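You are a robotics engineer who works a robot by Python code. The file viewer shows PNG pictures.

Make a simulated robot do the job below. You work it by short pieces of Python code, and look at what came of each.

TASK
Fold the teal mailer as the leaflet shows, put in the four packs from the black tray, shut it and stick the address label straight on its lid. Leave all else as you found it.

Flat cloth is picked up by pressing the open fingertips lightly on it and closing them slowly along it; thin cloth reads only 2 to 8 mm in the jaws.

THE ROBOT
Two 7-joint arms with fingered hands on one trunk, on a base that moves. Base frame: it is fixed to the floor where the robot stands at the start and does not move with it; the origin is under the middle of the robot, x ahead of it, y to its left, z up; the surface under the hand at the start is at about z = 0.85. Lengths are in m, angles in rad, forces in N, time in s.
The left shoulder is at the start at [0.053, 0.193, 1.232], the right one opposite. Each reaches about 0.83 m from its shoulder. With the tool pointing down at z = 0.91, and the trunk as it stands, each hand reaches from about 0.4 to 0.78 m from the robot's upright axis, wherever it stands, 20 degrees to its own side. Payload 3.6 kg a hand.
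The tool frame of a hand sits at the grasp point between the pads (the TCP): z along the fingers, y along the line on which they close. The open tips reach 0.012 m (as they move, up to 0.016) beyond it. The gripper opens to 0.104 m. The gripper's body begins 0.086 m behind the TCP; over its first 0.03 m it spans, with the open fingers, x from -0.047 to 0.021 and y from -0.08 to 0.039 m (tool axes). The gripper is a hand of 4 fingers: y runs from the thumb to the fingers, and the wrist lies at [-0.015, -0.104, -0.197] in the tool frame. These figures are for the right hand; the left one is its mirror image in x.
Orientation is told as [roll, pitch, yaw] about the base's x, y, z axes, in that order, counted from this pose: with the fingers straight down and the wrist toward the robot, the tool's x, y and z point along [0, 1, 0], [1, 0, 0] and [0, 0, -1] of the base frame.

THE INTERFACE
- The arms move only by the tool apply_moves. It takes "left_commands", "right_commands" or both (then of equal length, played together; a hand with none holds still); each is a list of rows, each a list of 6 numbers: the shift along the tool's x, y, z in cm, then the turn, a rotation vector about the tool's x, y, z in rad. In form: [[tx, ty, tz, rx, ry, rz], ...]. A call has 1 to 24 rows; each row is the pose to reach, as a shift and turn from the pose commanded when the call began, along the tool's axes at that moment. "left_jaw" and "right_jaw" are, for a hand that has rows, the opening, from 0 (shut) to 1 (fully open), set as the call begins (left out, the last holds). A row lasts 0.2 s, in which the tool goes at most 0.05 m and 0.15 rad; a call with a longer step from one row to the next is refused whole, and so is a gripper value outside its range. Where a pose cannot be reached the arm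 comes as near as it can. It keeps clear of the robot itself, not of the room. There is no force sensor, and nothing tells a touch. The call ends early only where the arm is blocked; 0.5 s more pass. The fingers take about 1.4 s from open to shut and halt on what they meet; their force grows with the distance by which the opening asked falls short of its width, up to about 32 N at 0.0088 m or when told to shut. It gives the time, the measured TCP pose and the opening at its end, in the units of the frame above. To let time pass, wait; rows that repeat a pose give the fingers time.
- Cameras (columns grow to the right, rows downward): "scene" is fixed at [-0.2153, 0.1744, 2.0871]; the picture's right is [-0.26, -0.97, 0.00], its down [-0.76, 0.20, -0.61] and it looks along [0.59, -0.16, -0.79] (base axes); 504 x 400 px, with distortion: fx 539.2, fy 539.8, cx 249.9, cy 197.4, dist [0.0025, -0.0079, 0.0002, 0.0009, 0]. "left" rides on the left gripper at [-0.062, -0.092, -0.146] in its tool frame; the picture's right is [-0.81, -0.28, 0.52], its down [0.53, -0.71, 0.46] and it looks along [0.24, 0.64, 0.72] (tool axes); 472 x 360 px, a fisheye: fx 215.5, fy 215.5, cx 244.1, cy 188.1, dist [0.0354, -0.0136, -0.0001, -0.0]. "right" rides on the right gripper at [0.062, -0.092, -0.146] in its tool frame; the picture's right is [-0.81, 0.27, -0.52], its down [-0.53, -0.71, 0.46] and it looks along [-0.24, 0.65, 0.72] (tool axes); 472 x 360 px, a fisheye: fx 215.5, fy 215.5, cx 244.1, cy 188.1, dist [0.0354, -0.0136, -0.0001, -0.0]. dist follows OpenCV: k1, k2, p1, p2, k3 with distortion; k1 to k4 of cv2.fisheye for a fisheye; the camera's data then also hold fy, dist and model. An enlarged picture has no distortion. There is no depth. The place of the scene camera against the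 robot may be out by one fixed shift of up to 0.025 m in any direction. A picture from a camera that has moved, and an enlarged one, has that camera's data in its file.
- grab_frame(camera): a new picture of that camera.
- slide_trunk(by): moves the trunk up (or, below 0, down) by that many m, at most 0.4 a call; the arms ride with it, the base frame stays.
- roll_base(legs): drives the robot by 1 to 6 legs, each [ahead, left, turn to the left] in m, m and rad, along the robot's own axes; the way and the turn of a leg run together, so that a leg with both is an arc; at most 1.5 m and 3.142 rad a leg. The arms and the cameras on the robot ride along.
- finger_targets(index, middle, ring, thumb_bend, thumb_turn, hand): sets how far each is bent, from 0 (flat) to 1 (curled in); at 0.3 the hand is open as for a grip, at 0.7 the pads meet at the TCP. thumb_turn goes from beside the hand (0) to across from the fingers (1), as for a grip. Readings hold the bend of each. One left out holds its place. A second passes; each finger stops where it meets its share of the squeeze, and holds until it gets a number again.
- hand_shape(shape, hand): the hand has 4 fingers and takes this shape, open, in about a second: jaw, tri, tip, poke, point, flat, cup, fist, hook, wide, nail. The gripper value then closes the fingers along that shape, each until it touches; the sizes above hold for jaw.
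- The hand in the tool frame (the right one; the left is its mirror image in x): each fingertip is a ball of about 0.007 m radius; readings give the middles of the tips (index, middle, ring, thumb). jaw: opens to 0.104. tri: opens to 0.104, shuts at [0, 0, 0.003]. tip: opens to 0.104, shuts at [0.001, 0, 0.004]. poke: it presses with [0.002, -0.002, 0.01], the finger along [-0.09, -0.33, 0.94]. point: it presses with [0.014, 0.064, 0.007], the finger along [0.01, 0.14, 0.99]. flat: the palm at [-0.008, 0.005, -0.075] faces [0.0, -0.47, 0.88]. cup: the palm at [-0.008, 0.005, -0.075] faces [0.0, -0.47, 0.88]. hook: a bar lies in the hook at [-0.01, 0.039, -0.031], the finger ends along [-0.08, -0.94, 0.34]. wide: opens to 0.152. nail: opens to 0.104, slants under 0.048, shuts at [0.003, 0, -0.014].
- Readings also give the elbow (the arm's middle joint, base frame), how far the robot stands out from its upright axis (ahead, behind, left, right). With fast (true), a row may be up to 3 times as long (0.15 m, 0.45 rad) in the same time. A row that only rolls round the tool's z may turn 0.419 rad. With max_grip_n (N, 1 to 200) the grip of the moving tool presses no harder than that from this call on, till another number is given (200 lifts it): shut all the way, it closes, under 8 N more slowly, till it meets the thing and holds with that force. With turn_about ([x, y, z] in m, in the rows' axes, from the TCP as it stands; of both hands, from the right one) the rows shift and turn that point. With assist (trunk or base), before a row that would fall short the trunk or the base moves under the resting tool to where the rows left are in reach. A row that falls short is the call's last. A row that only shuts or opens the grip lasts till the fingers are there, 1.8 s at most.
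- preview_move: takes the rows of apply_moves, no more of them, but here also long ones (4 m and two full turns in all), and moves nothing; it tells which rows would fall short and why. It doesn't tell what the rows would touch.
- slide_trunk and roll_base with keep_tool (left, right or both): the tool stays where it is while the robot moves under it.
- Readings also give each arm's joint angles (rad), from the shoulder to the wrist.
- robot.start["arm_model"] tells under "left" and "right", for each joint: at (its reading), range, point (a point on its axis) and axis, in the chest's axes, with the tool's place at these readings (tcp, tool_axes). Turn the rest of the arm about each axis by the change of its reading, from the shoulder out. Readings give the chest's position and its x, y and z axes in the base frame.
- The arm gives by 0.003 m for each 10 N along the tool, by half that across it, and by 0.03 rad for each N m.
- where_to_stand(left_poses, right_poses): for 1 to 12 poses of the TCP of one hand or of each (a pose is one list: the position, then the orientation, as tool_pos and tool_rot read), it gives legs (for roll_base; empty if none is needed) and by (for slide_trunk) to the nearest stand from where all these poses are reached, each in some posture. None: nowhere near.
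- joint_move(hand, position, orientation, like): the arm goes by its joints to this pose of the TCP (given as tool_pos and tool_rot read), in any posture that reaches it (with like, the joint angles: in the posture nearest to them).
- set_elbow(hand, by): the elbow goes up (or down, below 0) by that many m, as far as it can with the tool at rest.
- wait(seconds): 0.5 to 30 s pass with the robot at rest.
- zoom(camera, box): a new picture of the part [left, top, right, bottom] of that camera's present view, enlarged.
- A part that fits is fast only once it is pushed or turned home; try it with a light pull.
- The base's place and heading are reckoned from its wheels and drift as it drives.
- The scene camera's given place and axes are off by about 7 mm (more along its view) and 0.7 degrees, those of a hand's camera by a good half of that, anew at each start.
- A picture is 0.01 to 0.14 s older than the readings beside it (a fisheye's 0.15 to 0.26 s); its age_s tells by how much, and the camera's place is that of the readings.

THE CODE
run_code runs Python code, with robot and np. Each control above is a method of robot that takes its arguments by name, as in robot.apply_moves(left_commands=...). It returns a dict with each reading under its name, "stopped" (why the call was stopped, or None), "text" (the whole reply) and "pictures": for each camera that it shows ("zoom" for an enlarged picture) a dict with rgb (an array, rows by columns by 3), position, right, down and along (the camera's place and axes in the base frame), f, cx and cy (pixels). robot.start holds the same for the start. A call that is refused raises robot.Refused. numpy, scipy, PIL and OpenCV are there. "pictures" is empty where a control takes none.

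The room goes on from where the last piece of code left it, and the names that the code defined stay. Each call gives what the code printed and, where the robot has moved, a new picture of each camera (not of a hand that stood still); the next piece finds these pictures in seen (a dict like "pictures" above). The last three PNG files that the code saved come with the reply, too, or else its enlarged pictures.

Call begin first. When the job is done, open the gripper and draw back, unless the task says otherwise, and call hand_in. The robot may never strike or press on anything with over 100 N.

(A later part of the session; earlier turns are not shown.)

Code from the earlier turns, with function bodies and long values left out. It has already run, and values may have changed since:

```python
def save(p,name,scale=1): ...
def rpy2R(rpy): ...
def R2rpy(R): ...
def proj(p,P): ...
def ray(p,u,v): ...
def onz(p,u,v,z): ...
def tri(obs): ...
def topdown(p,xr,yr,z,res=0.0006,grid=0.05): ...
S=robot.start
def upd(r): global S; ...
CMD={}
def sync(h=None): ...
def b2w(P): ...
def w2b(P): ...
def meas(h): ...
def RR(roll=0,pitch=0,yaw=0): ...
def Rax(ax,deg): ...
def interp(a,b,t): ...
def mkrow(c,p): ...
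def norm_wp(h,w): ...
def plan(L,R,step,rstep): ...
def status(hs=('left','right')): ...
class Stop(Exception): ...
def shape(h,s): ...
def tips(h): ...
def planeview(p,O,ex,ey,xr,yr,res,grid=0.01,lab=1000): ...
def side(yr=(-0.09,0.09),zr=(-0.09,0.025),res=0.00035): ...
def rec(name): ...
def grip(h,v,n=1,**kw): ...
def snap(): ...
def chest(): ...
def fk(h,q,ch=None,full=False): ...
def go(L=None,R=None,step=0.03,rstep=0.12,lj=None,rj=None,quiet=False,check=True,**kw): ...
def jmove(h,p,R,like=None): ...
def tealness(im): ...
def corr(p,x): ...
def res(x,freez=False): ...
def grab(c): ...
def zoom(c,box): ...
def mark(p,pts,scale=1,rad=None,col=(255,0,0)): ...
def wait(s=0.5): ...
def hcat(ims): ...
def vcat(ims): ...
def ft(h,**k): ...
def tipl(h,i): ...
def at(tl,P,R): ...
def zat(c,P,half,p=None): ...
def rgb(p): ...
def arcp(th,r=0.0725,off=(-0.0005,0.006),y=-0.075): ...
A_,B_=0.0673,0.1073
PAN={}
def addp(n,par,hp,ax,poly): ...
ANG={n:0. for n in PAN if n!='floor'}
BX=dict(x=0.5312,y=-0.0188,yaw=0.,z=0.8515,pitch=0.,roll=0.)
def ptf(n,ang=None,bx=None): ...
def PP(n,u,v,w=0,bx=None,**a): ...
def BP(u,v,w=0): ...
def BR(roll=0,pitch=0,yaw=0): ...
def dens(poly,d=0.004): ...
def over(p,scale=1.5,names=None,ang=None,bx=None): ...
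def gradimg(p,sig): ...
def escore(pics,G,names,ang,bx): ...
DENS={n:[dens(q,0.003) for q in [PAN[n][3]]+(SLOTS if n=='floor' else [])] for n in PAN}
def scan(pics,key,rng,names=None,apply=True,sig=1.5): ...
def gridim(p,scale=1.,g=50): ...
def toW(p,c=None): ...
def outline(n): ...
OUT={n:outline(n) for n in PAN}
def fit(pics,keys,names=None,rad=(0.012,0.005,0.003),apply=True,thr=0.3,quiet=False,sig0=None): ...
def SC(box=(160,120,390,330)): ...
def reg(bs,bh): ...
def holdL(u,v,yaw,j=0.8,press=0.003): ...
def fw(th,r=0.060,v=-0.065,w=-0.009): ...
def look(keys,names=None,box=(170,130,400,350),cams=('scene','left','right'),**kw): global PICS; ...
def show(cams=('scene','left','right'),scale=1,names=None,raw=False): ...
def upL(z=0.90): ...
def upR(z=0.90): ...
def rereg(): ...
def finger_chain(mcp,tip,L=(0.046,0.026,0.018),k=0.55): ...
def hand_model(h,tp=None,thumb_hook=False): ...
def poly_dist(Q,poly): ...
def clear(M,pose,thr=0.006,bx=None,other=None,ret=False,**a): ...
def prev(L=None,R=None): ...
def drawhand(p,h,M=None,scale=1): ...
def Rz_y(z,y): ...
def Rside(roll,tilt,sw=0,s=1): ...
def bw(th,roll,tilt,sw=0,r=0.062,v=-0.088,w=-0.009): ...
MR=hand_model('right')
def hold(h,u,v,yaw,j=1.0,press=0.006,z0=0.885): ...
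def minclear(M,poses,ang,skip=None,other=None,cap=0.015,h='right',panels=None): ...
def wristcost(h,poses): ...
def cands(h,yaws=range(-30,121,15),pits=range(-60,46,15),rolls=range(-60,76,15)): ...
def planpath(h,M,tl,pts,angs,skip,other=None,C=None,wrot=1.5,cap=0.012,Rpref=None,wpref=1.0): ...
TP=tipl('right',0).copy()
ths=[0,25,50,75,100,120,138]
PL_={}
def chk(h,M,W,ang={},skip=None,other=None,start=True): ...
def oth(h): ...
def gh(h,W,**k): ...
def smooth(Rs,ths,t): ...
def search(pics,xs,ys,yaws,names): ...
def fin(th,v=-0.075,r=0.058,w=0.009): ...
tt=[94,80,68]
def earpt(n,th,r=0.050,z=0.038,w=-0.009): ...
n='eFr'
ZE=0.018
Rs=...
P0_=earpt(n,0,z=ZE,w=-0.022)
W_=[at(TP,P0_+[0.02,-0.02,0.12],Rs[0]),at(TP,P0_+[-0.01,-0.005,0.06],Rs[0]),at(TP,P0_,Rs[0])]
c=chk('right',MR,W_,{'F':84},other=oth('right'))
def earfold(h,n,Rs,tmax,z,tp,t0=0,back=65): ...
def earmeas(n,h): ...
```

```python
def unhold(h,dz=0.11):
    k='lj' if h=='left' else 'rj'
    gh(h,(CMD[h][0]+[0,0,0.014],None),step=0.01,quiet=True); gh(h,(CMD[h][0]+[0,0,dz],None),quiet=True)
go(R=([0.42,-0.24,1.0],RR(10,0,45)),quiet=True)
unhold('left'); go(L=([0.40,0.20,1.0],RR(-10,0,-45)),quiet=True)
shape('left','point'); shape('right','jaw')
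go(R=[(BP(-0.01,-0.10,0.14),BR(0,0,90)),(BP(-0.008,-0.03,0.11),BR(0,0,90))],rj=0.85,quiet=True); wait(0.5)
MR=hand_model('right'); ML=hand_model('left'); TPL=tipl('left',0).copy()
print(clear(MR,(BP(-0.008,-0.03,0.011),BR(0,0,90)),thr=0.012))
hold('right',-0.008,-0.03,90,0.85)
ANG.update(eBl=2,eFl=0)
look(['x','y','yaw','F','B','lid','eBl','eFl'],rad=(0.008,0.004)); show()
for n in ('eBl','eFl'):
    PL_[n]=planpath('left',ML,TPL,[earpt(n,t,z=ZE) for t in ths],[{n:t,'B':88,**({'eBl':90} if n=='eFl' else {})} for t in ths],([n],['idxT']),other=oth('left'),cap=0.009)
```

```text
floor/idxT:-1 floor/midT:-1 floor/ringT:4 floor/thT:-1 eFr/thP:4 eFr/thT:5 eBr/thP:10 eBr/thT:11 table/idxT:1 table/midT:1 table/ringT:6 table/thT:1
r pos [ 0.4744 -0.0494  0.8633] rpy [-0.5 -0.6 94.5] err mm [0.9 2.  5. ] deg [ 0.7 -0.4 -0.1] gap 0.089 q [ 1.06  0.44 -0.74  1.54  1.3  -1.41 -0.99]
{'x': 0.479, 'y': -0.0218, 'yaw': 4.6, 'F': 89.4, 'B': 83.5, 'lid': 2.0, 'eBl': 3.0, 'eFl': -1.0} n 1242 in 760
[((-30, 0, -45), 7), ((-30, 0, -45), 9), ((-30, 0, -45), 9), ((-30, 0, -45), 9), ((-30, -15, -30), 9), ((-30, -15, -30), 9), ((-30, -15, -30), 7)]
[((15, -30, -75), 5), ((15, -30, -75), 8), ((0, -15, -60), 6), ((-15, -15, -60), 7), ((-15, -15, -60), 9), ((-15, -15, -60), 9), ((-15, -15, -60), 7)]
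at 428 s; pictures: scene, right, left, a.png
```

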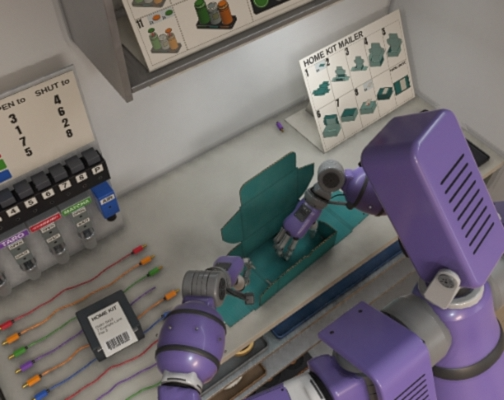

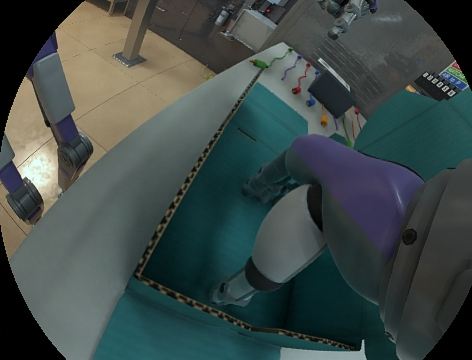

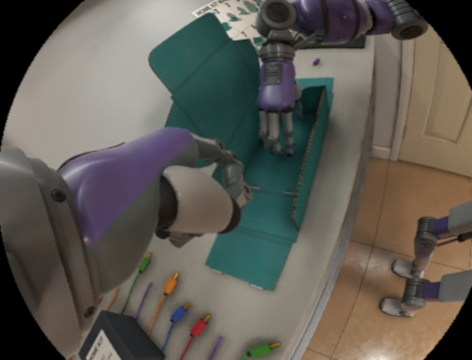

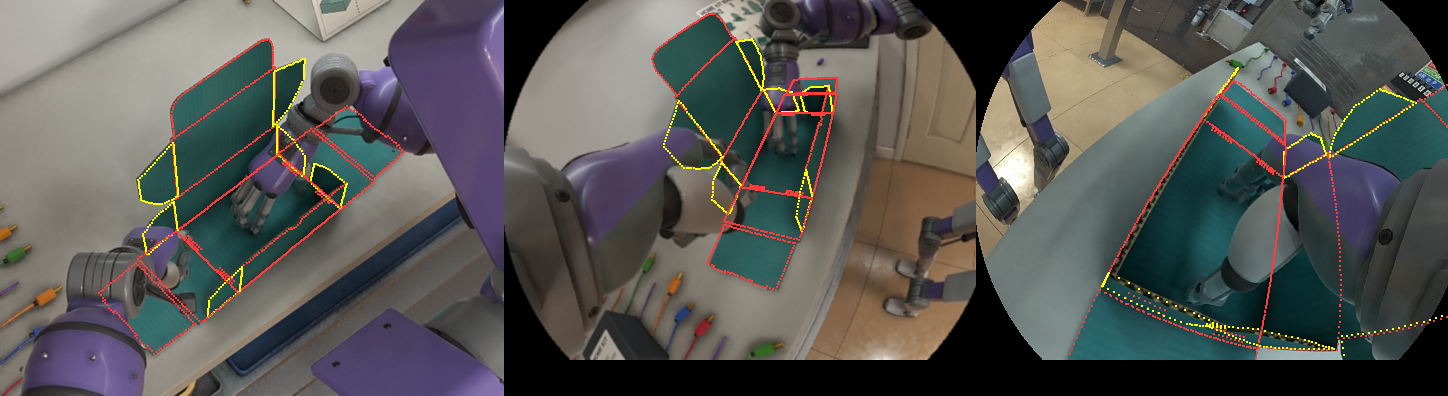

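```python
n='eBl'; Rs=PL_[n]; P0_=earpt(n,0,z=ZE,w=-0.022)
W_=[at(TPL,P0_+[0.0,0.07,0.07],Rs[0]),at(TPL,P0_+[0,0.04,0.005],Rs[0]),at(TPL,P0_,Rs[0])]
c=chk('left',ML,W_,other=oth('left')); print(c); assert min(c)>3
go(L=W_,quiet=True); ANG['B']=88
pm=earfold('left',n,Rs,135,ZE,TPL)
go(L=at(TPL,earpt(n,65,z=ZE)+[-0.02,0.04,0.05],Rs[3]),quiet=True)
earmeas(n,'left')
```

```text
[30, 13, 11]
50 [0.1 1.9 0.8]
100 [-0.1  0.7  0.5]
135 [-0.9  0.8  1.7]
{'x': 0.4796, 'y': -0.0219, 'yaw': 4.6, 'F': 89.4, 'B': 85.2, 'lid': 1.8} n 1091 in 595
eBl 90.0 score 155 med 92
{'eBl': 87.8} n 85 in 64
at 440 s; pictures: scene, left, a.png
```

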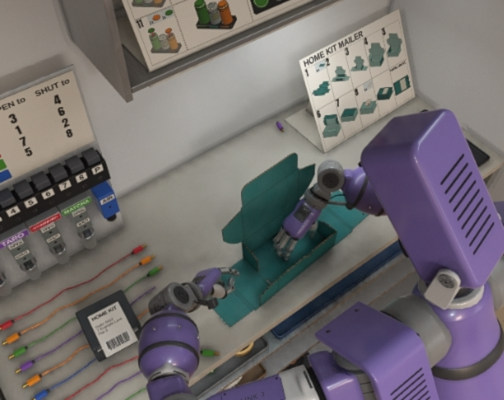

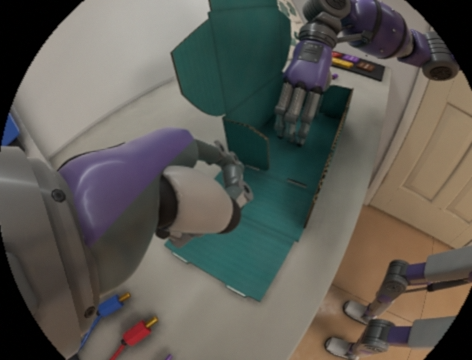

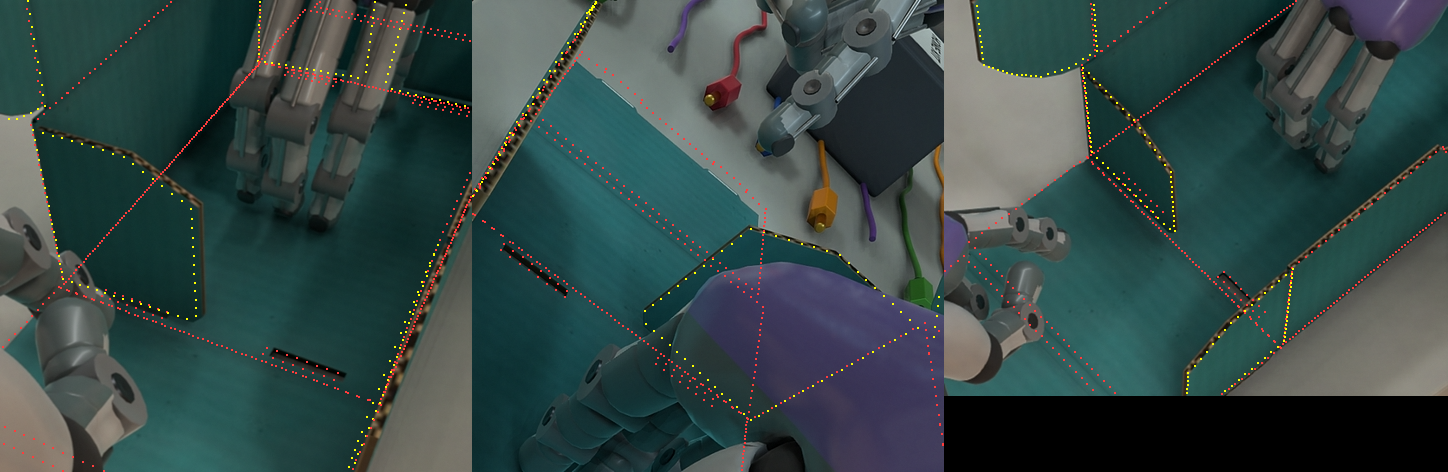

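```python
ANG['eBl']=90
n='eFl'; Rs=PL_[n]; P0_=earpt(n,0,z=ZE,w=-0.022)
W_=[at(TPL,tips('left')[0]+[-0.01,0.02,0.05],CMD['left'][1]),at(TPL,P0_+[0.0,0.03,0.11],Rs[0]),at(TPL,P0_+[-0.01,0.005,0.06],Rs[0]),at(TPL,P0_,Rs[0])]
c=chk('left',ML,W_,other=oth('left')); print(c); assert min(c)>3
go(L=W_,quiet=True)
pm=earfold('left',n,Rs,136,ZE,TPL)
go(L=at(TPL,earpt(n,65,z=ZE)+[0.0,0.04,0.06],Rs[3]),quiet=True)
earmeas(n,'left')
```

```text
[30, 30, 30, 7]
50 [-1.3 -0.8  0.4]
100 [-1.1 -1.8  1.5]
136 [-0.8  0.5  1. ]
{'x': 0.4797, 'y': -0.021, 'yaw': 4.6, 'F': 90.0, 'B': 85.1, 'lid': 1.7} n 1252 in 691
eFl 92.0 score 131 med 92
{'eFl': 95.0} n 40 in 25
at 453 s; pictures: scene, left, a.png
```

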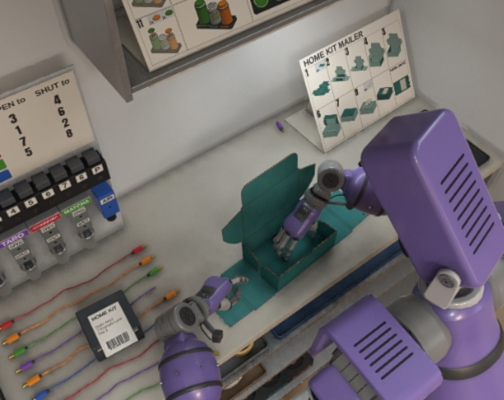

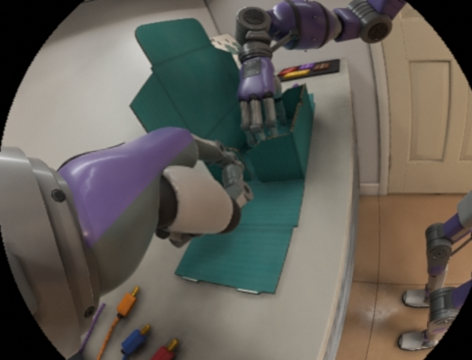

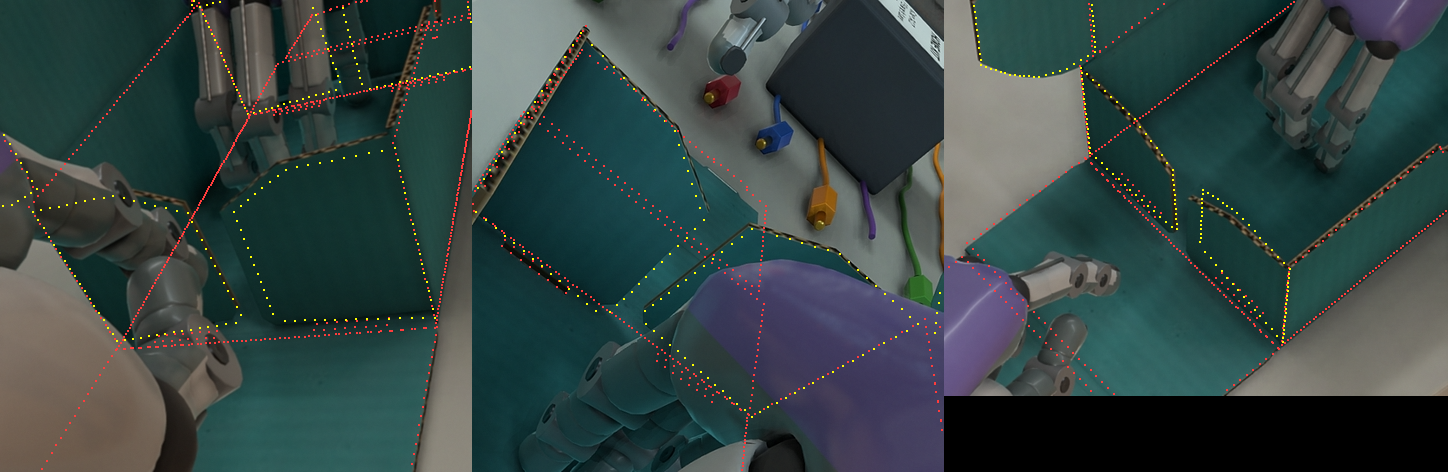

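```python
ANG.update(eFl=90,eBr=92,eFr=90)
for n in ('eFl','eFr','eBl','eBr'):
    P=PAN[n][3]; m=np.abs(P[:,1])>0.16; P[m,1]+=0.002*np.sign(P[m,1]); OUT[n]=outline(n); DENS[n]=[dens(P,0.003)]
def hookshape(h):
    shape(h,'nail'); grip(h,0.44); wait(0.8); ft(h,index=0.15); wait(0.8)
go(L=(BP(-0.03,0.25,0.10),BR(-10,0,-70)),quiet=True)
unhold('right',0.10)
hookshape('left'); HL=tipl('left',3).copy(); ML=hand_model('left',thumb_hook=True); print(S['left_fingertips'])
def pinchfront(h,v=0.0):
    Pw=PP('F',-A_-0.042,v); k='lj' if h=='left' else 'rj'
    gh(h,[(Pw+[0.0,0,0.07],BR(0,0,0))],quiet=True,**{k:0.4}); wait(0.4); gh(h,(Pw,None),step=0.015,quiet=True)
    grip(h,0,max_grip_n=15); wait(0.5)
go(R=(BP(-0.05,-0.02,0.12),BR(0,0,20)),quiet=True)
pinchfront('right',-0.015)
go(R=(CMD['right'][0]+[0.012,0,0.040],BR(0,10,0)),step=0.01)
BX.update(pitch=17,z=0.872,x=BX['x']+0.004)
look(['x','y','z','yaw','pitch','roll','F','Sl'],rad=(0.015,0.008,0.004)); show()
```

```text
[[-0.0074, 0.0738, -0.0054], [0.0087, -0.0033, -0.0471], [0.0252, -0.0069, -0.0566], [-0.0005, -0.0307, -0.0143]]
Traceback (most recent call last):
  File "code75", line 15, in <module>
    pinchfront('right',-0.015)
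    ~~~~~~~~~~^^^^^^^^^^^^^^^^
  File "code75", line 12, in pinchfront
    gh(h,[(Pw+[0.0,0,0.07],BR(0,0,0))],quiet=True,**{k:0.4}); wait(0.4); gh(h,(Pw,None),step=0.015,quiet=True)
                                                              ~~~~^^^^^
  File "code17", line 19, in wait
    def wait(s=0.5): return upd(robot.wait(seconds=s))
                                ~~~~~~~~~~^^^^^^^^^^^
Refused: 0.4 is not a number from 0.5 to 30
at 466 s; pictures: scene, right, left
```

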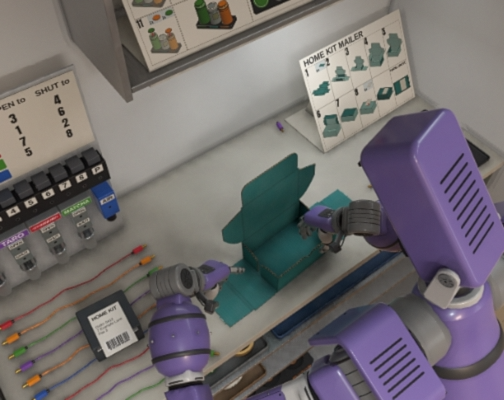

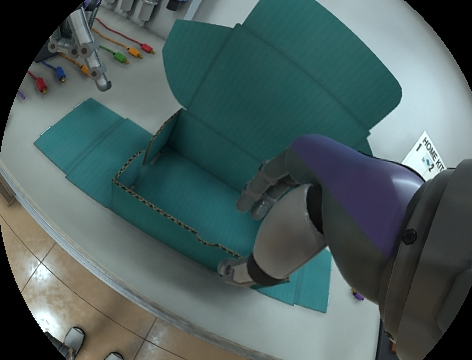

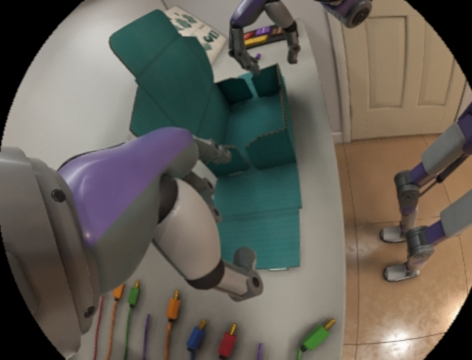

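```python
def wait(s=0.5): return upd(robot.wait(seconds=max(0.5,s)))
pinchfront('right',-0.015)
go(R=(CMD['right'][0]+[0.012,0,0.040],BR(0,10,0)),step=0.01)
BX.update(pitch=17,z=0.872,x=BX['x']+0.004)
look(['x','y','z','yaw','pitch','roll','F','Sl'],rad=(0.015,0.008,0.004)); show()
```

```text
r pos [ 0.4245 -0.0401  0.933 ] rpy [0.1 9.9 4.7] err mm [-1.3  1.2 -0.5] deg [ 0.1 -0.1  0.1] gap 0.0003 q [ 0.95  0.31 -0.77  2.14  0.34 -1.94  0.84]
{'x': 0.4767, 'y': -0.0282, 'z': 0.8749, 'yaw': -3.8, 'pitch': 17.2, 'roll': -0.6, 'F': 89.7, 'Sl': 0.0} n 1231 in 696
at 473 s; pictures: scene, right, a.png
```

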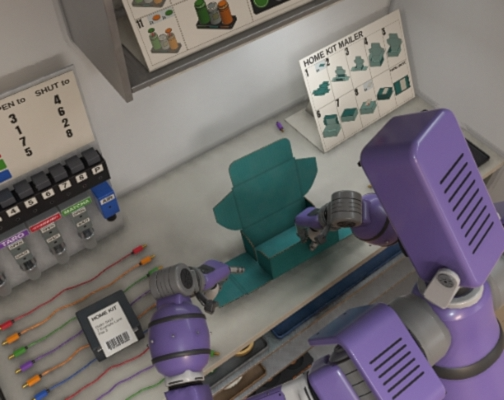

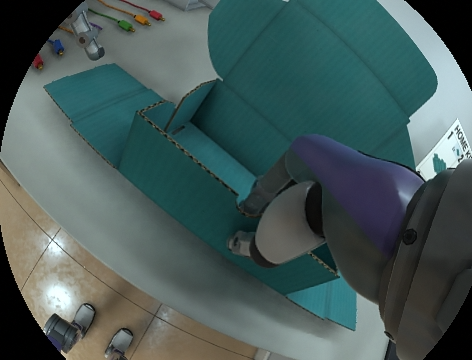

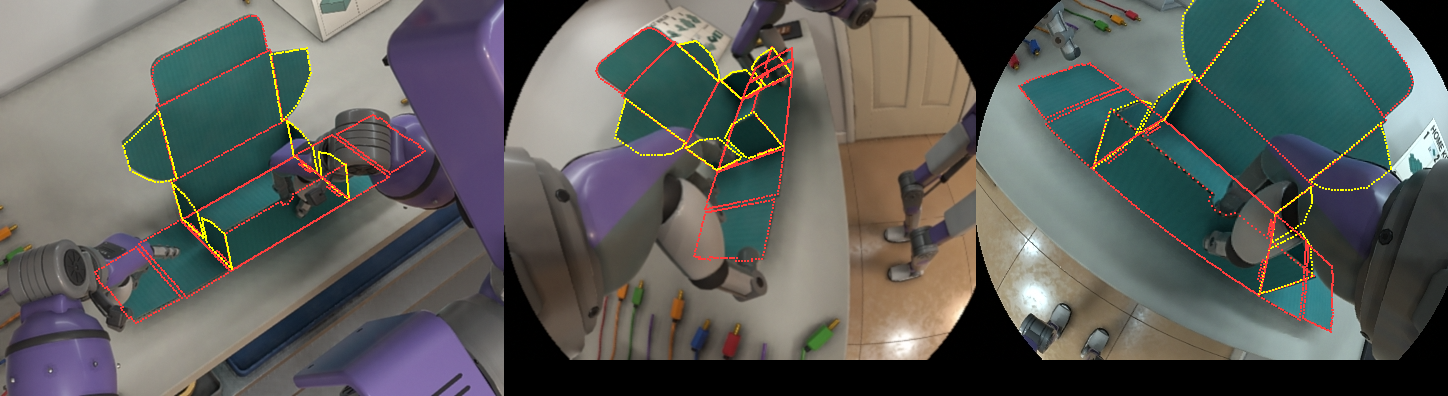

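```python
Rh=BR(0,-22,-90); Pt=PP('Il',-0.010,0.259-0.013,-0.0115); print(Pt)
out=Rax('z',BX['yaw'])@[0,1,0]
W_=[at(HL,Pt+out*0.03+[0,0,0.05],Rh),at(HL,Pt+out*0.028,Rh),at(HL,Pt,Rh)]
c=chk('left',ML,W_,other=oth('left')); print(c,clear(ML,W_[-1])); assert min(c)>0
go(L=W_[:2],quiet=True); go(L=W_[2],step=0.01)
go(R=(CMD['right'][0]+[-0.010,0,-0.039],BR(0,0,8)),step=0.01)
grip('right',0.4,max_grip_n=200); go(R=(CMD['right'][0]+[0,0,0.07],None),quiet=True)
BX.update(pitch=0,z=0.856,roll=2.5); ANG['Sl']=0
look(['x','y','z','yaw','pitch','roll','F','Sl'],rad=(0.015,0.008,0.004)); show()
```

```text
[0.4795 0.218  0.8646]
[30, 1, 2] Il/thP:1 Il/thT:3 table/thP:2 table/thT:3
l pos [0.4779 0.185  0.8651] rpy [  0.1 -21.9 -93.6] err mm [0.2 0.7 2.2] deg [ 0.  -0.1  0.2] gap 0.0951 q [ 0.9   0.64 -0.39  1.25  1.76 -1.54 -1.52]
r pos [ 0.416  -0.0402  0.895 ] rpy [-0.1  0.   4.2] err mm [0.3 1.1 0.5] deg [-0.1 -0.   0. ] gap 0.0003 q [ 0.8   0.4  -0.89  2.22  0.1  -1.74  0.9 ]
{'x': 0.4802, 'y': -0.0284, 'z': 0.8561, 'yaw': -4.0, 'pitch': 0.7, 'roll': 1.4, 'F': 91.1, 'Sl': 6.7} n 1317 in 851
at 480 s; pictures: scene, right, left, a.png
```

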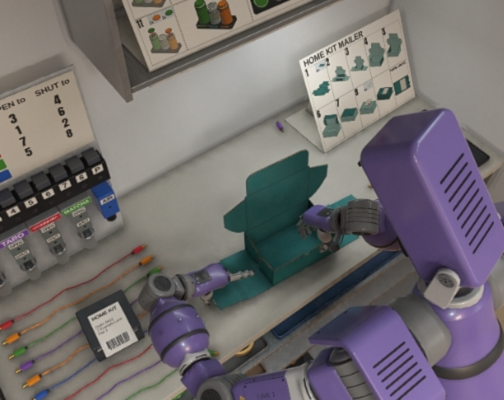

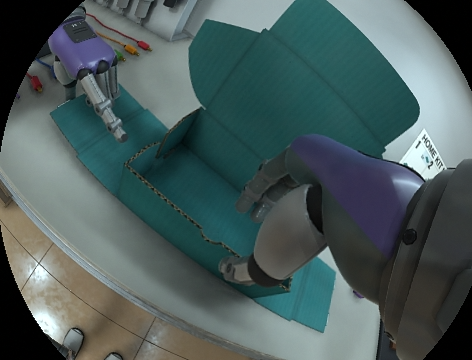

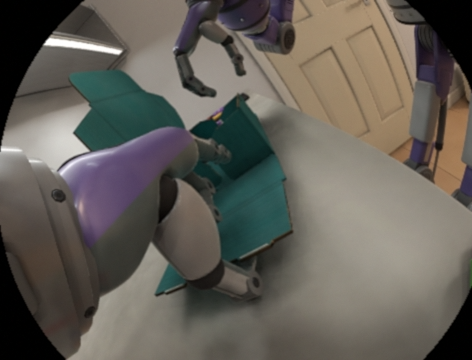

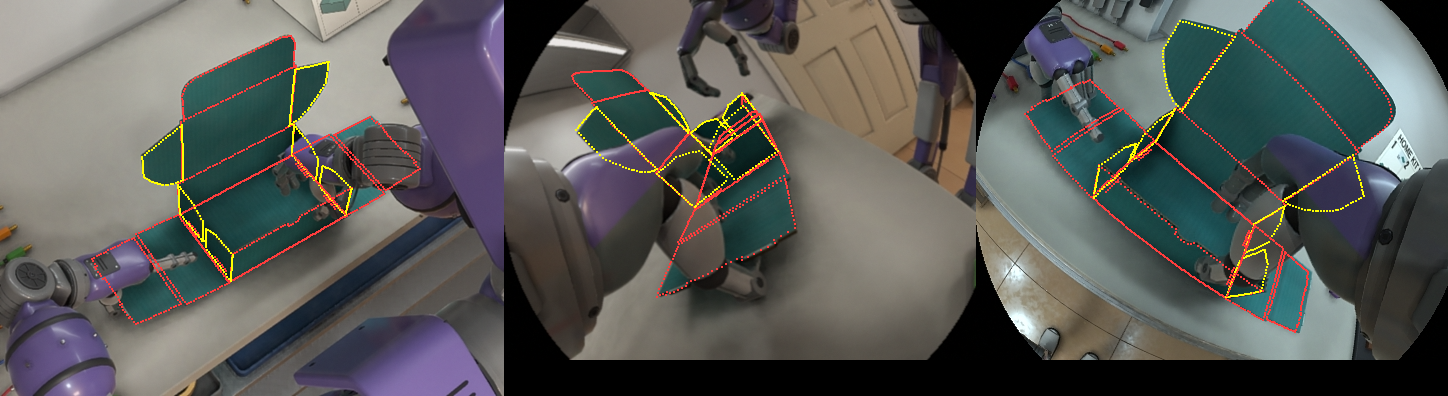

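```python
BX.update(pitch=0,z=0.8515,roll=0)
go(R=(BP(-0.006,-0.045,0.11),BR(0,0,10)),rj=0.55,quiet=True); wait(0.6); MR=hand_model('right')
print(clear(MR,(BP(-0.006,-0.045,0.011),BR(0,0,10)),thr=0.012))
hold('right',-0.006,-0.045,10,0.55,0.007)
def wing(s,S_,al,rho=0.059,u=-0.01,w=-0.009):
    n='l' if s>0 else 'r'
    return PP('I'+n,u,s*(0.187+rho),w,**{'S'+n:S_,'M'+n:al*0.53,'I'+n:al*0.47})
def swall(s,S_,r=0.06,u=0.,w=-0.009):
    n='l' if s>0 else 'r'
    return PP('S'+n,u,s*(B_+r),w,**{'S'+n:S_})
go(L=[at(HL,wing(1,a,b),Rh) for a,b in [(12,2),(20,6),(28,12),(36,19),(44,27)]],step=0.015)
ANG.update(Sl=44,Ml=14,Il=13); look(['x','y','yaw','Sl','Ml','Il'],rad=(0.015,0.008,0.004)); show()
```

```text
floor/idxT:-2 floor/midT:-1 floor/ringT:3 floor/thT:-1 F/thB:5 F/thP:2 F/thT:3 table/idxT:0 table/midT:1 table/ringT:5 table/thT:1
r pos [ 0.473  -0.0712  0.8643] rpy [ 0.3 -0.2  5.8] err mm [1.9 1.6 6.8] deg [ 0.4 -0.2 -0.1] gap 0.0561 q [ 0.8   0.45 -0.78  2.03  0.18 -1.49  0.78]
l pos [0.4813 0.1292 0.9602] rpy [  0.2 -22.1 -94. ] err mm [-0.6  0.1  1.2] deg [-0.1 -0.2 -0.2] gap 0.0954 q [ 1.    0.64 -0.42  1.51  1.77 -1.52 -1.19]
{'x': 0.4807, 'y': -0.0296, 'yaw': -4.0, 'Sl': 49.0, 'Ml': -1.1, 'Il': 17.9} n 1308 in 628
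at 487 s; pictures: scene, right, left, a.png
```

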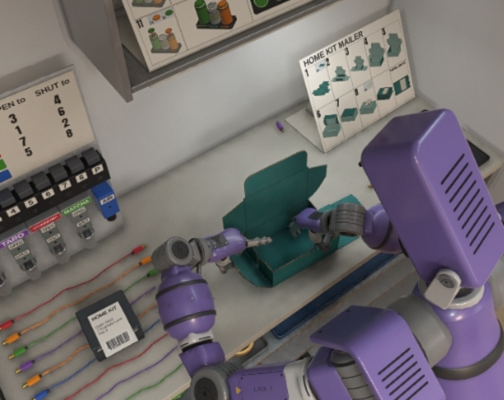

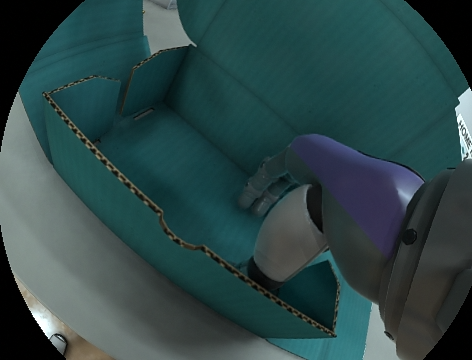

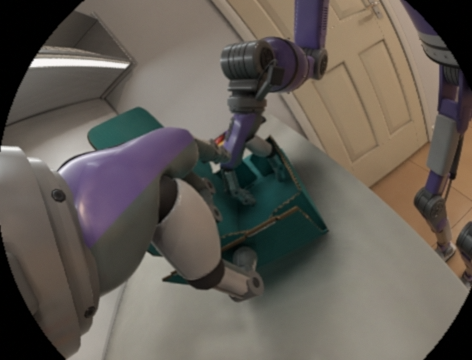

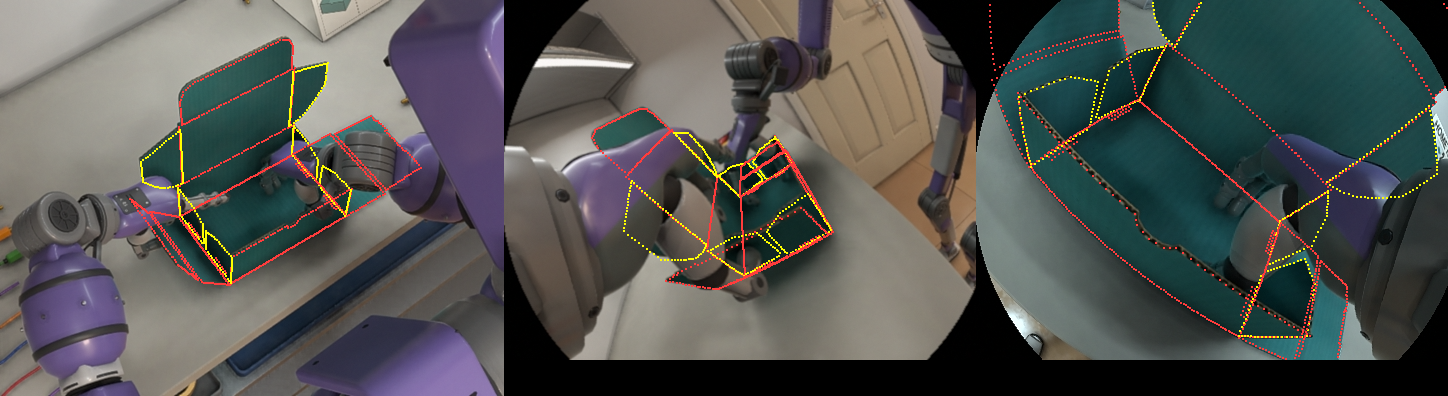

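```python
ft('left',index=0.55); wait(0.7); ML=hand_model('left',thumb_hook=True); print(S['left_fingertips'])
seq=[(56,21),(64,26),(72,31),(79,37)]
for a,b in seq+[(86,45),(90,60)]: print(a,b,clear(ML,at(HL,wing(1,a,b),Rh),thr=0.003,Sl=a,Ml=b*.53,Il=b*.47,other=oth('left')))
go(L=[at(HL,wing(1,a,b),Rh) for a,b in seq],step=0.015)
ANG.update(Sl=79,Ml=18,Il=19); look(['x','y','yaw','Sl','Il'],rad=(0.015,0.008,0.004)); show()
```

```text
[[-0.0065, 0.0276, 0.004], [0.0087, -0.0033, -0.0471], [0.0252, -0.0069, -0.0566], [-0.0005, -0.0307, -0.0143]]
56 21 Il/thT:0
64 26 Il/thT:0
72 31 Il/thT:0
79 37 Il/thT:0
86 45 Il/thT:0
90 60 Il/thT:0 other:palm/idxT:13
l pos [0.475  0.0419 0.9859] rpy [  0.1 -21.9 -94. ] err mm [-1.1  2.3  0.9] deg [ 0.  -0.1 -0.1] gap 0.0455 q [ 1.06  0.51 -0.5   1.64  1.66 -1.44 -0.97]
{'x': 0.4805, 'y': -0.0296, 'yaw': -4.2, 'Sl': 87.9, 'Il': -2.4} n 1469 in 659
at 491 s; pictures: scene, left, a.png
```

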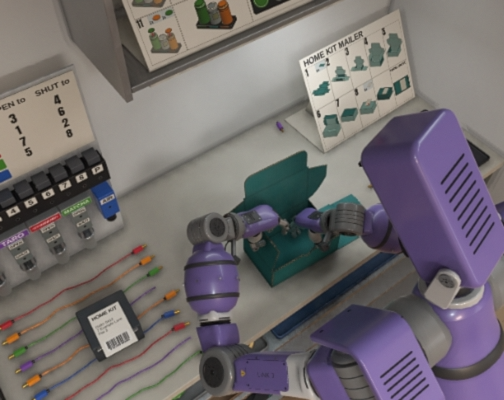

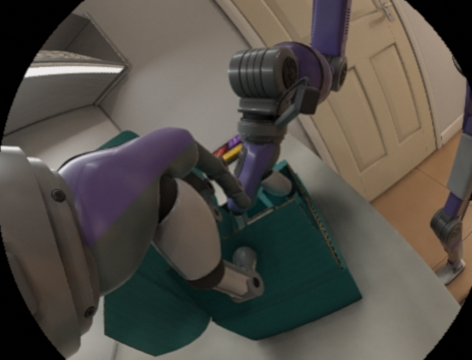

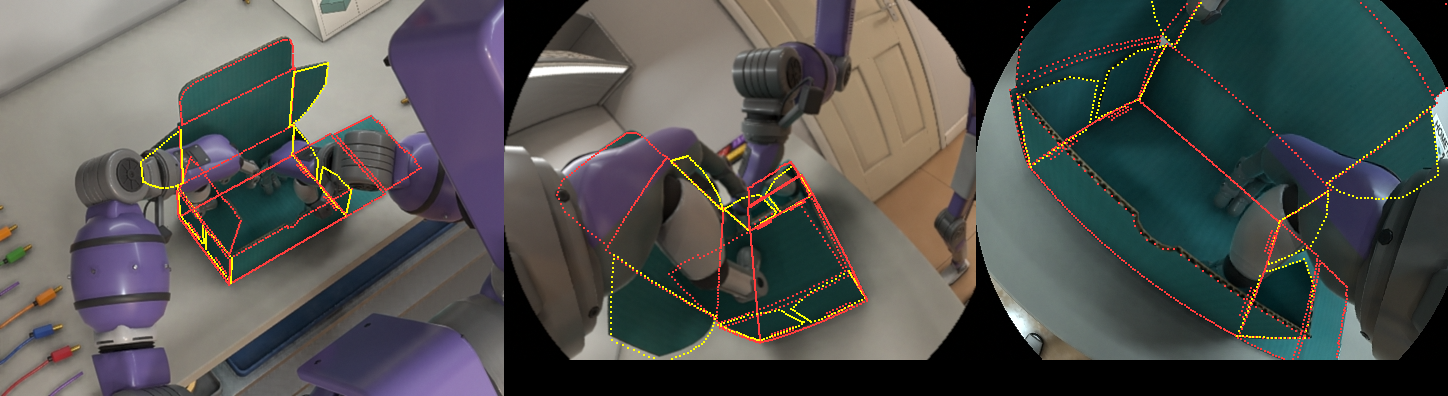

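```python
go(L=[at(HL,wing(1,a,b),Rh) for a,b in [(70,25),(60,15),(50,8),(42,5)]],step=0.02,quiet=True)
go(L=at(HL,wing(1,42,5,rho=0.09,w=-0.012)+[0,0,0.03],Rh),quiet=True)
shape('left','jaw'); grip('left',0.55); wait(0.8)
ANG.update(Sl=58,Ml=5,Il=5); look(None); scan(list(PICS.values()),'Sl',np.arange(40,90,1.),['Sl','Il']); fit(list(PICS.values()),['x','y','yaw','Sl','Il'],rad=(0.008,0.004)); show()
JT=np.array(S['left_fingertips']); print(JT,S['left_finger_gap'])
def jawtips(h,D):
    m=-1 if h=='left' else 1
    return np.array([[0.006*m,D/2,0.004],[-0.011*m,D/2,0.004],[-0.0275*m,D/2+0.0007,0.0005],[0,-D/2,0.003]])
def D2j(D): return float(np.clip((D-0.015)/0.104,0,1))
def rollpose(s,al,rho,zt,S_=90,u=0.,ext=0.):
    n='l' if s>0 else 'r'; h='left' if s>0 else 'right'
    f=wing(s,S_,al,rho,u,-0.008); t=swall(s,S_,zt,u,-0.009); t=t+(t-f)/np.linalg.norm(t-f)*ext
    D=np.linalg.norm(f-t); y=(f-t)/D; x=Rax('z',BX['yaw'])@[s,0,0]; z=np.cross(x,y); R=np.array([x,y,z]).T
    return ((f+t)/2-z*0.0035-x*0.008*s,R),D
for al,rho,zt in [(45,.05,.06),(70,.052,.06),(90,.052,.058),(110,.052,.055),(130,.05,.052),(150,.047,.047),(165,.045,.042),(180,.043,.038)]:
    ps_,D=rollpose(1,al,rho,zt); M=hand_model('left',jawtips('left',D))
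    print(al,round(D,3),np.degrees(R2rpy(ps_[1])).round(),clear(M,ps_,thr=0.003,Sl=90,Ml=al*.53,Il=al*.47,other=oth('left')))
```

```text
Sl 63.0 score 404 med 331
{'x': 0.4807, 'y': -0.0293, 'yaw': -4.1, 'Sl': 60.0, 'Il': 15.4} n 1324 in 602
[[-0.0063  0.0346  0.0038]
 [ 0.0106  0.0365  0.004 ]
 [ 0.0269  0.0361  0.0004]
 [-0.0001 -0.0361  0.0026]] 0.0565
45 0.073 [  0. -56. -94.] Sl/thT:0 Il/idxT:0 Il/midT:0
70 0.073 [  0. -36. -94.] Sl/thT:0 Il/idxT:0 Il/midT:0
90 0.071 [  0. -23. -94.] Sl/thT:0 Il/idxT:0 Il/midT:0
110 0.067 [  0. -10. -94.] eFl/thT:3 Sl/thT:0 Il/idxT:0 Il/midT:0 Il/ringT:3
130 0.059 [  0.   2. -94.] eFl/thT:3 Sl/thT:0 Il/idxT:0 Il/midT:0 Il/ringT:3
150 0.047 [ -0.  11. -94.] eFl/thT:3 Sl/thT:0 Il/idxT:0 Il/midT:0 Il/ringT:3
165 0.036 [  0.  16. -94.] eFl/thT:3 Sl/thT:0 Il/idxT:0 Il/midT:0 Il/ringT:2
180 0.025 [  0.  20. -94.] eFl/thT:3 Sl/thP:2 Sl/thT:0 Ml/thP:2 Il/idxT:0 Il/midT:0 Il/ringT:2
at 497 s; pictures: scene, left, a.png
```

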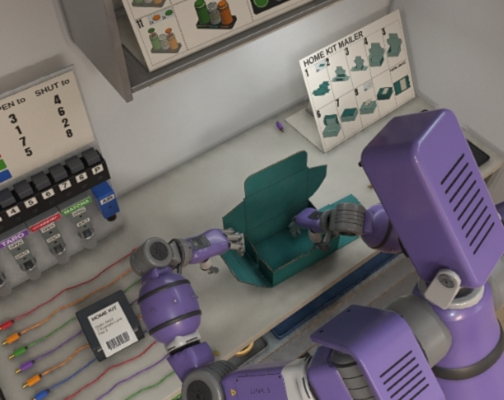

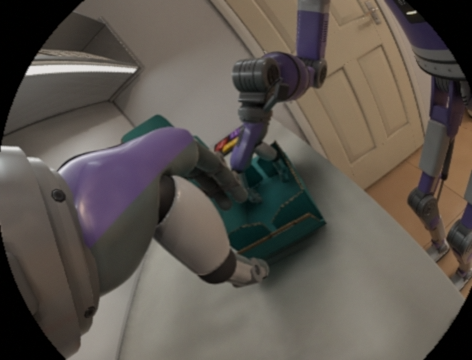

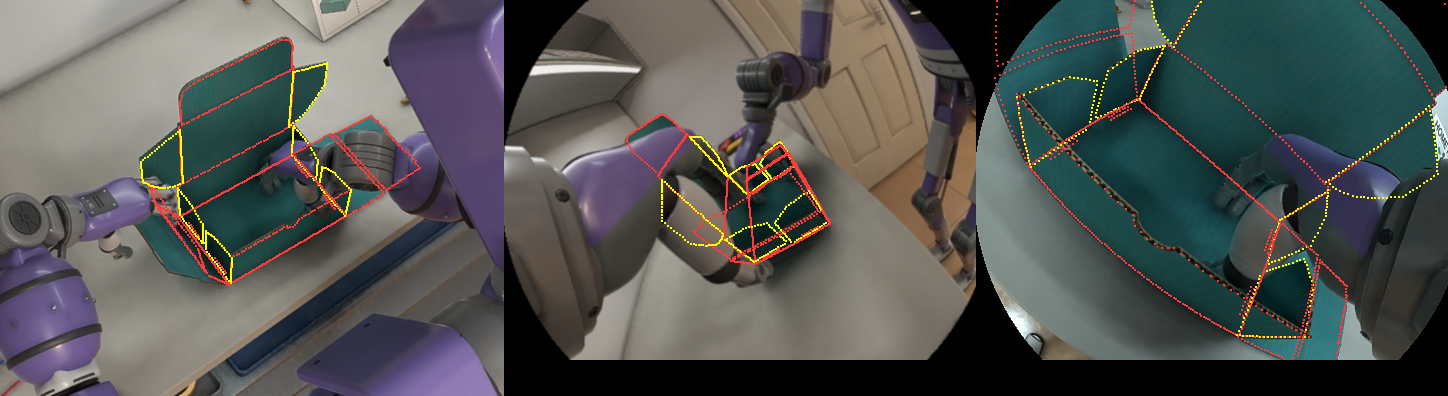

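```python
ANG.update(Sl=50,Ml=3,Il=3); fit([PICS['scene']],['Sl','Il'],['Sl','Il','Ml'],rad=(0.01,0.005))
def rollstart(s,S0):
    h='left' if s>0 else 'right'
    p45,D=rollpose(s,45,.05,.06); R=p45[1]; tf=np.array([0.008*s,D/2,0.0035])
    W=[at(tf,wing(s,S0-12,3,0.085,0,-0.02)+[0,0,0.02],R),at(tf,wing(s,S0-8,3,0.052,0,-0.012),R)]
    W2=[at(tf,wing(s,a,b,0.051,0,-0.008),R) for a,b in [(S0,5),(60,9),(70,13),(80,17),(88,22),(90,33)]]+[p45]
    return W,W2,D
W,W2,D=rollstart(1,50); ML=hand_model('left')
W=[(CMD['left'][0]+[0,0.04,0.01],CMD['left'][1])]+W
c=chk('left',ML,W,other=oth('left')); print(c,[clear(ML,w,thr=0,Sl=90,Ml=10,Il=10) for w in W2[-1:]]); assert min(c)>0
go(L=W,lj=D2j(D),quiet=True); go(L=W2,step=0.012)
for al,rho,zt in [(58,.051,.06),(72,.052,.06),(90,.052,.058)]:
    ps_,D=rollpose(1,al,rho,zt); go(L=ps_,lj=D2j(D),step=0.01,rstep=0.08,quiet=True)
status(); ANG.update(Sl=90,Ml=48,Il=42); look(None)
def sideview(s,extra=()):
    h='left' if s>0 else 'right'; o='right' if s>0 else 'left'
    zs=[zat(h,BP(-0.03,0.09*s,0.05),75),zat(o,BP(0,0.09*s,0.045),75),zat('scene',BP(0,0.09*s,0.05),45)]
    n='l' if s>0 else 'r'
    save(hcat([over(z,1,['S'+n,'I'+n,'floor']) for z in zs]),'a.png'); return zs
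zs=sideview(1)
```

```text
{'Sl': 50.7, 'Il': -1.2} n 89 in 43
[28, -34, -62] ['Il/idxM:-7 Il/idxT:-6 Il/midM:-6 Il/midT:-5 Il/ringM:-8 Il/ringT:-7']
Traceback (most recent call last):
  File "code81", line 11, in <module>
    c=chk('left',ML,W,other=oth('left')); print(c,[clear(ML,w,thr=0,Sl=90,Ml=10,Il=10) for w in W2[-1:]]); assert min(c)>0
                                                                                                                  ^^^^^^^^
AssertionError
at 497 s; pictures: none, as the robot has not moved
```

```python
def rollstart(s,S0,pit=-38):
    h='left' if s>0 else 'right'
    p72,D=rollpose(s,72,.052,.06); R=BR(0,pit,-90*s); tf=np.array([0.008*s,D/2,0.0035])
    W=[at(tf,wing(s,S0-5,2,0.10,0,-0.015),R),at(tf,wing(s,S0-5,2,0.056,0,-0.014),R)]
    W2=[at(tf,wing(s,a,b,0.054,0,-0.008),R) for a,b in [(S0+2,5),(62,9),(71,13),(80,17),(88,22),(90,35),(90,48),(90,60)]]+[p72]
    return W,W2,D
W,W2,D=rollstart(1,50)
W=[(CMD['left'][0]+[0,0.03,0.02],CMD['left'][1])]+W
c=chk('left',ML,W,other=oth('left')); print(c,clear(ML,W[-1]),[(w[0]+w[1]@[0.015,-0.104,-0.197]) for w in W]); assert min(c)>-3
go(L=W,lj=D2j(D),quiet=True); go(L=W2,step=0.012)
for al,rho,zt in [(90,.052,.058)]:
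    ps_,D=rollpose(1,al,rho,zt); go(L=ps_,lj=D2j(D),step=0.01,rstep=0.08,quiet=True)
status(); ANG.update(Sl=90,Ml=48,Il=42); look(None)
def sideview(s,extra=()):
    h='left' if s>0 else 'right'; o='right' if s>0 else 'left'
    zs=[zat(h,BP(-0.03,0.09*s,0.05),75),zat(o,BP(0,0.09*s,0.045),75),zat('scene',BP(0,0.09*s,0.05),45)]
    n='l' if s>0 else 'r'
    save(hcat([over(z,1,['S'+n,'I'+n,'floor']) for z in zs]),'a.png'); return zs
zs=sideview(1)
```

```text
[30, 21, 8]  [array([0.5124, 0.372 , 1.1546]), array([0.5215, 0.446 , 1.0423]), array([0.5193, 0.4154, 1.0108])]
l pos [0.4782 0.0592 0.9371] rpy [  0.3 -35.4 -94.2] err mm [-0.8 -0.2  1.7] deg [-0.4 -0.2  0.1] gap 0.0583 q [ 0.91  0.48 -0.39  1.43  1.83 -1.43 -1.31]
l pos [0.4786 0.056  0.9275] rpy [  0.  -23.1 -93.9] err mm [-0.1  0.1  1. ] deg [-0.4  0.   0.1] gap 0.0567 q [ 0.98  0.52 -0.51  1.52  1.68 -1.4  -1.16]
r pos [ 0.4728 -0.0708  0.8648] rpy [ 0.2 -0.1  6.1] err mm [1.8 2.1 7.3] deg [ 0.2 -0.1  0.2] gap 0.0538 q [ 0.81  0.45 -0.78  2.03  0.19 -1.5   0.77]
at 505 s; pictures: scene, left, a.png
```

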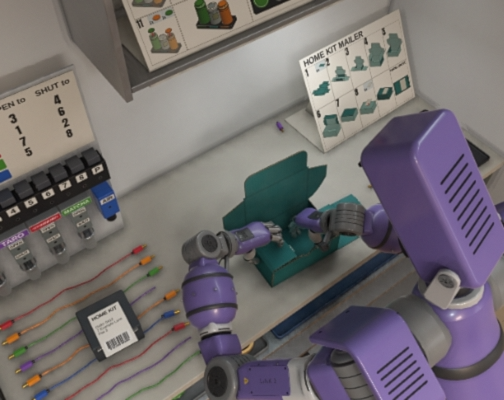

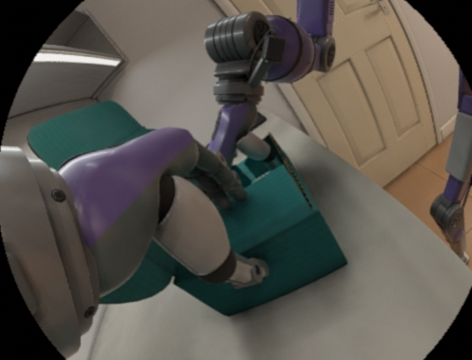

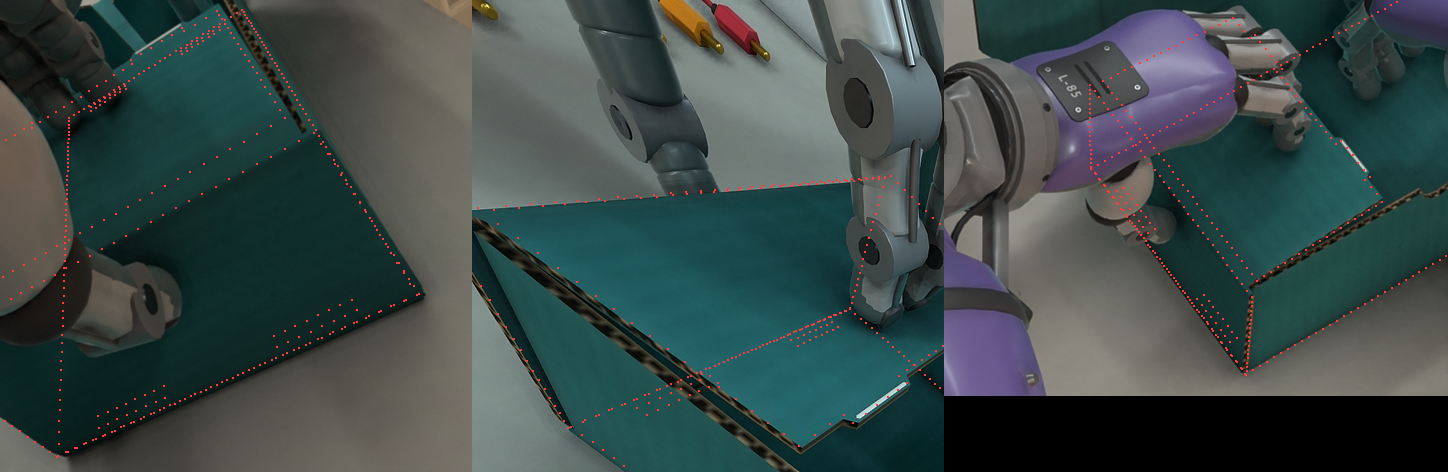

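```python
for al,rho,zt in [(102,.052,.057),(114,.052,.055),(126,.051,.053),(138,.049,.05),(150,.047,.047)]:
    ps_,D=rollpose(1,al,rho,zt); go(L=ps_,lj=D2j(D),step=0.008,rstep=0.08,quiet=True); print(al,D-0.015,S['left_finger_gap'],(meas('left')[0]-CMD['left'][0])*1000)
ANG.update(Sl=90,Ml=80,Il=70); zs=sideview(1)
```

```text
102 0.053926264817680175 0.0539 [-0.7839  0.6393  2.1941]
114 0.05084729550282238 0.0513 [0.3142 0.506  1.7398]
126 0.045940154152595586 0.0427 [ 0.8929 -0.0568  1.1714]
138 0.03928309565724453 0.0359 [0.67   2.7262 1.2092]
150 0.03175736566507647 0.0303 [0.8127 1.0793 2.4295]
at 510 s; pictures: scene, left, a.png
```

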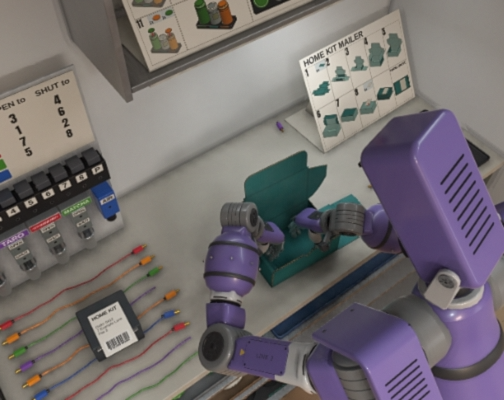

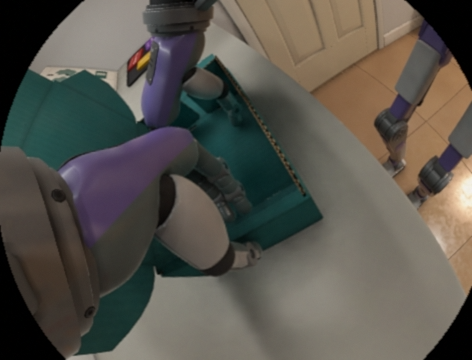

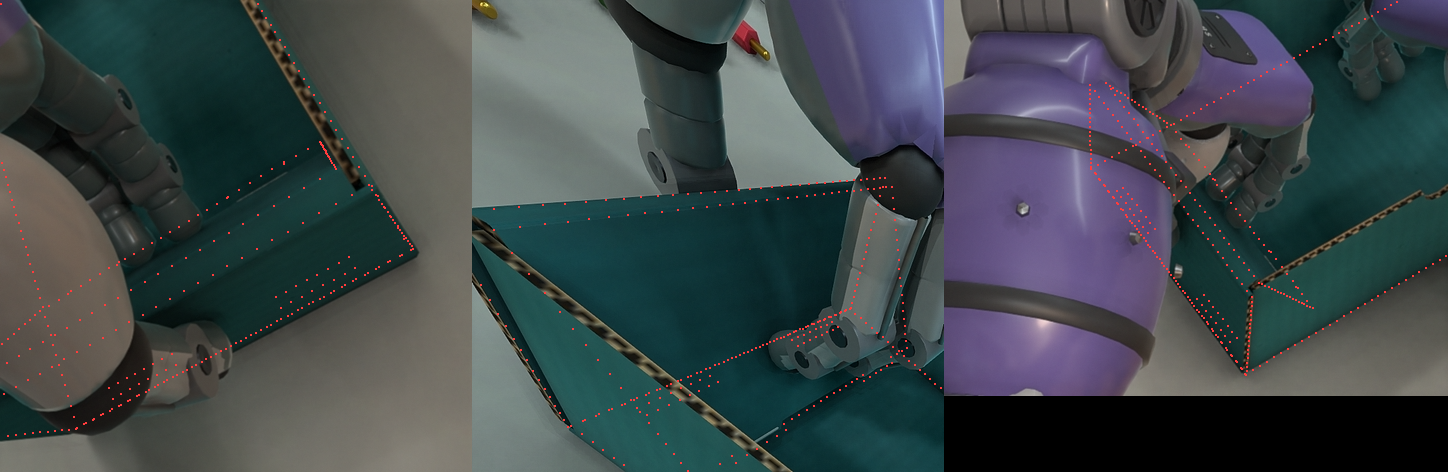

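```python
status()
for al,rho,zt in [(158,.046,.045),(166,.045,.042)]:
    ps_,D=rollpose(1,al,rho,zt); go(L=ps_,lj=D2j(D),step=0.006,rstep=0.08,quiet=True); print(al,D-0.015,S['left_finger_gap'],(meas('left')[0]-CMD['left'][0])*1000)
a=zat('right',BP(0.01,0.095,0.005),35)
for al,rho,zt in [(174,.044,.04),(180,.043,.038)]:
    ps_,D=rollpose(1,al,rho,zt); go(L=ps_,lj=D2j(D),step=0.006,rstep=0.08,quiet=True); print(al,D-0.015,S['left_finger_gap'],(meas('left')[0]-CMD['left'][0])*1000)
wait(0.5); print(S['left_finger_gap'])
ANG.update(Sl=90,Ml=90,Il=90)
b=zat('right',BP(0.01,0.095,0.005),35); c=zat('left',BP(-0.04,0.10,0.04),40)
save(hcat([rgb(a),over(b,1,['Il','floor']),rgb(c)]),'a.png')
```

```text
l pos [0.4801 0.0648 0.8997] rpy [  0.2  11.6 -93.8] err mm [0.8 1.1 2.4] deg [ 0.1 -0.2  0.2] gap 0.0303 q [ 1.2   0.47 -0.83  1.61  1.22 -1.56 -0.8 ]
r pos [ 0.4727 -0.0707  0.8648] rpy [ 0.2 -0.1  6.1] err mm [1.7 2.1 7.3] deg [ 0.2 -0.1  0.2] gap 0.0538 q [ 0.81  0.45 -0.78  2.03  0.19 -1.5   0.77]
158 0.02652485048114389 0.026 [0.0311 2.8778 1.1916]
166 0.020664181438779558 0.0216 [0.1617 1.3813 2.8985]
174 0.01477120122721768 0.0168 [0.5888 2.7743 2.6895]
180 0.009932945617150395 0.013 [0.7059 0.3871 4.0111]
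0.0134
at 513 s; pictures: scene, left, a.png
```

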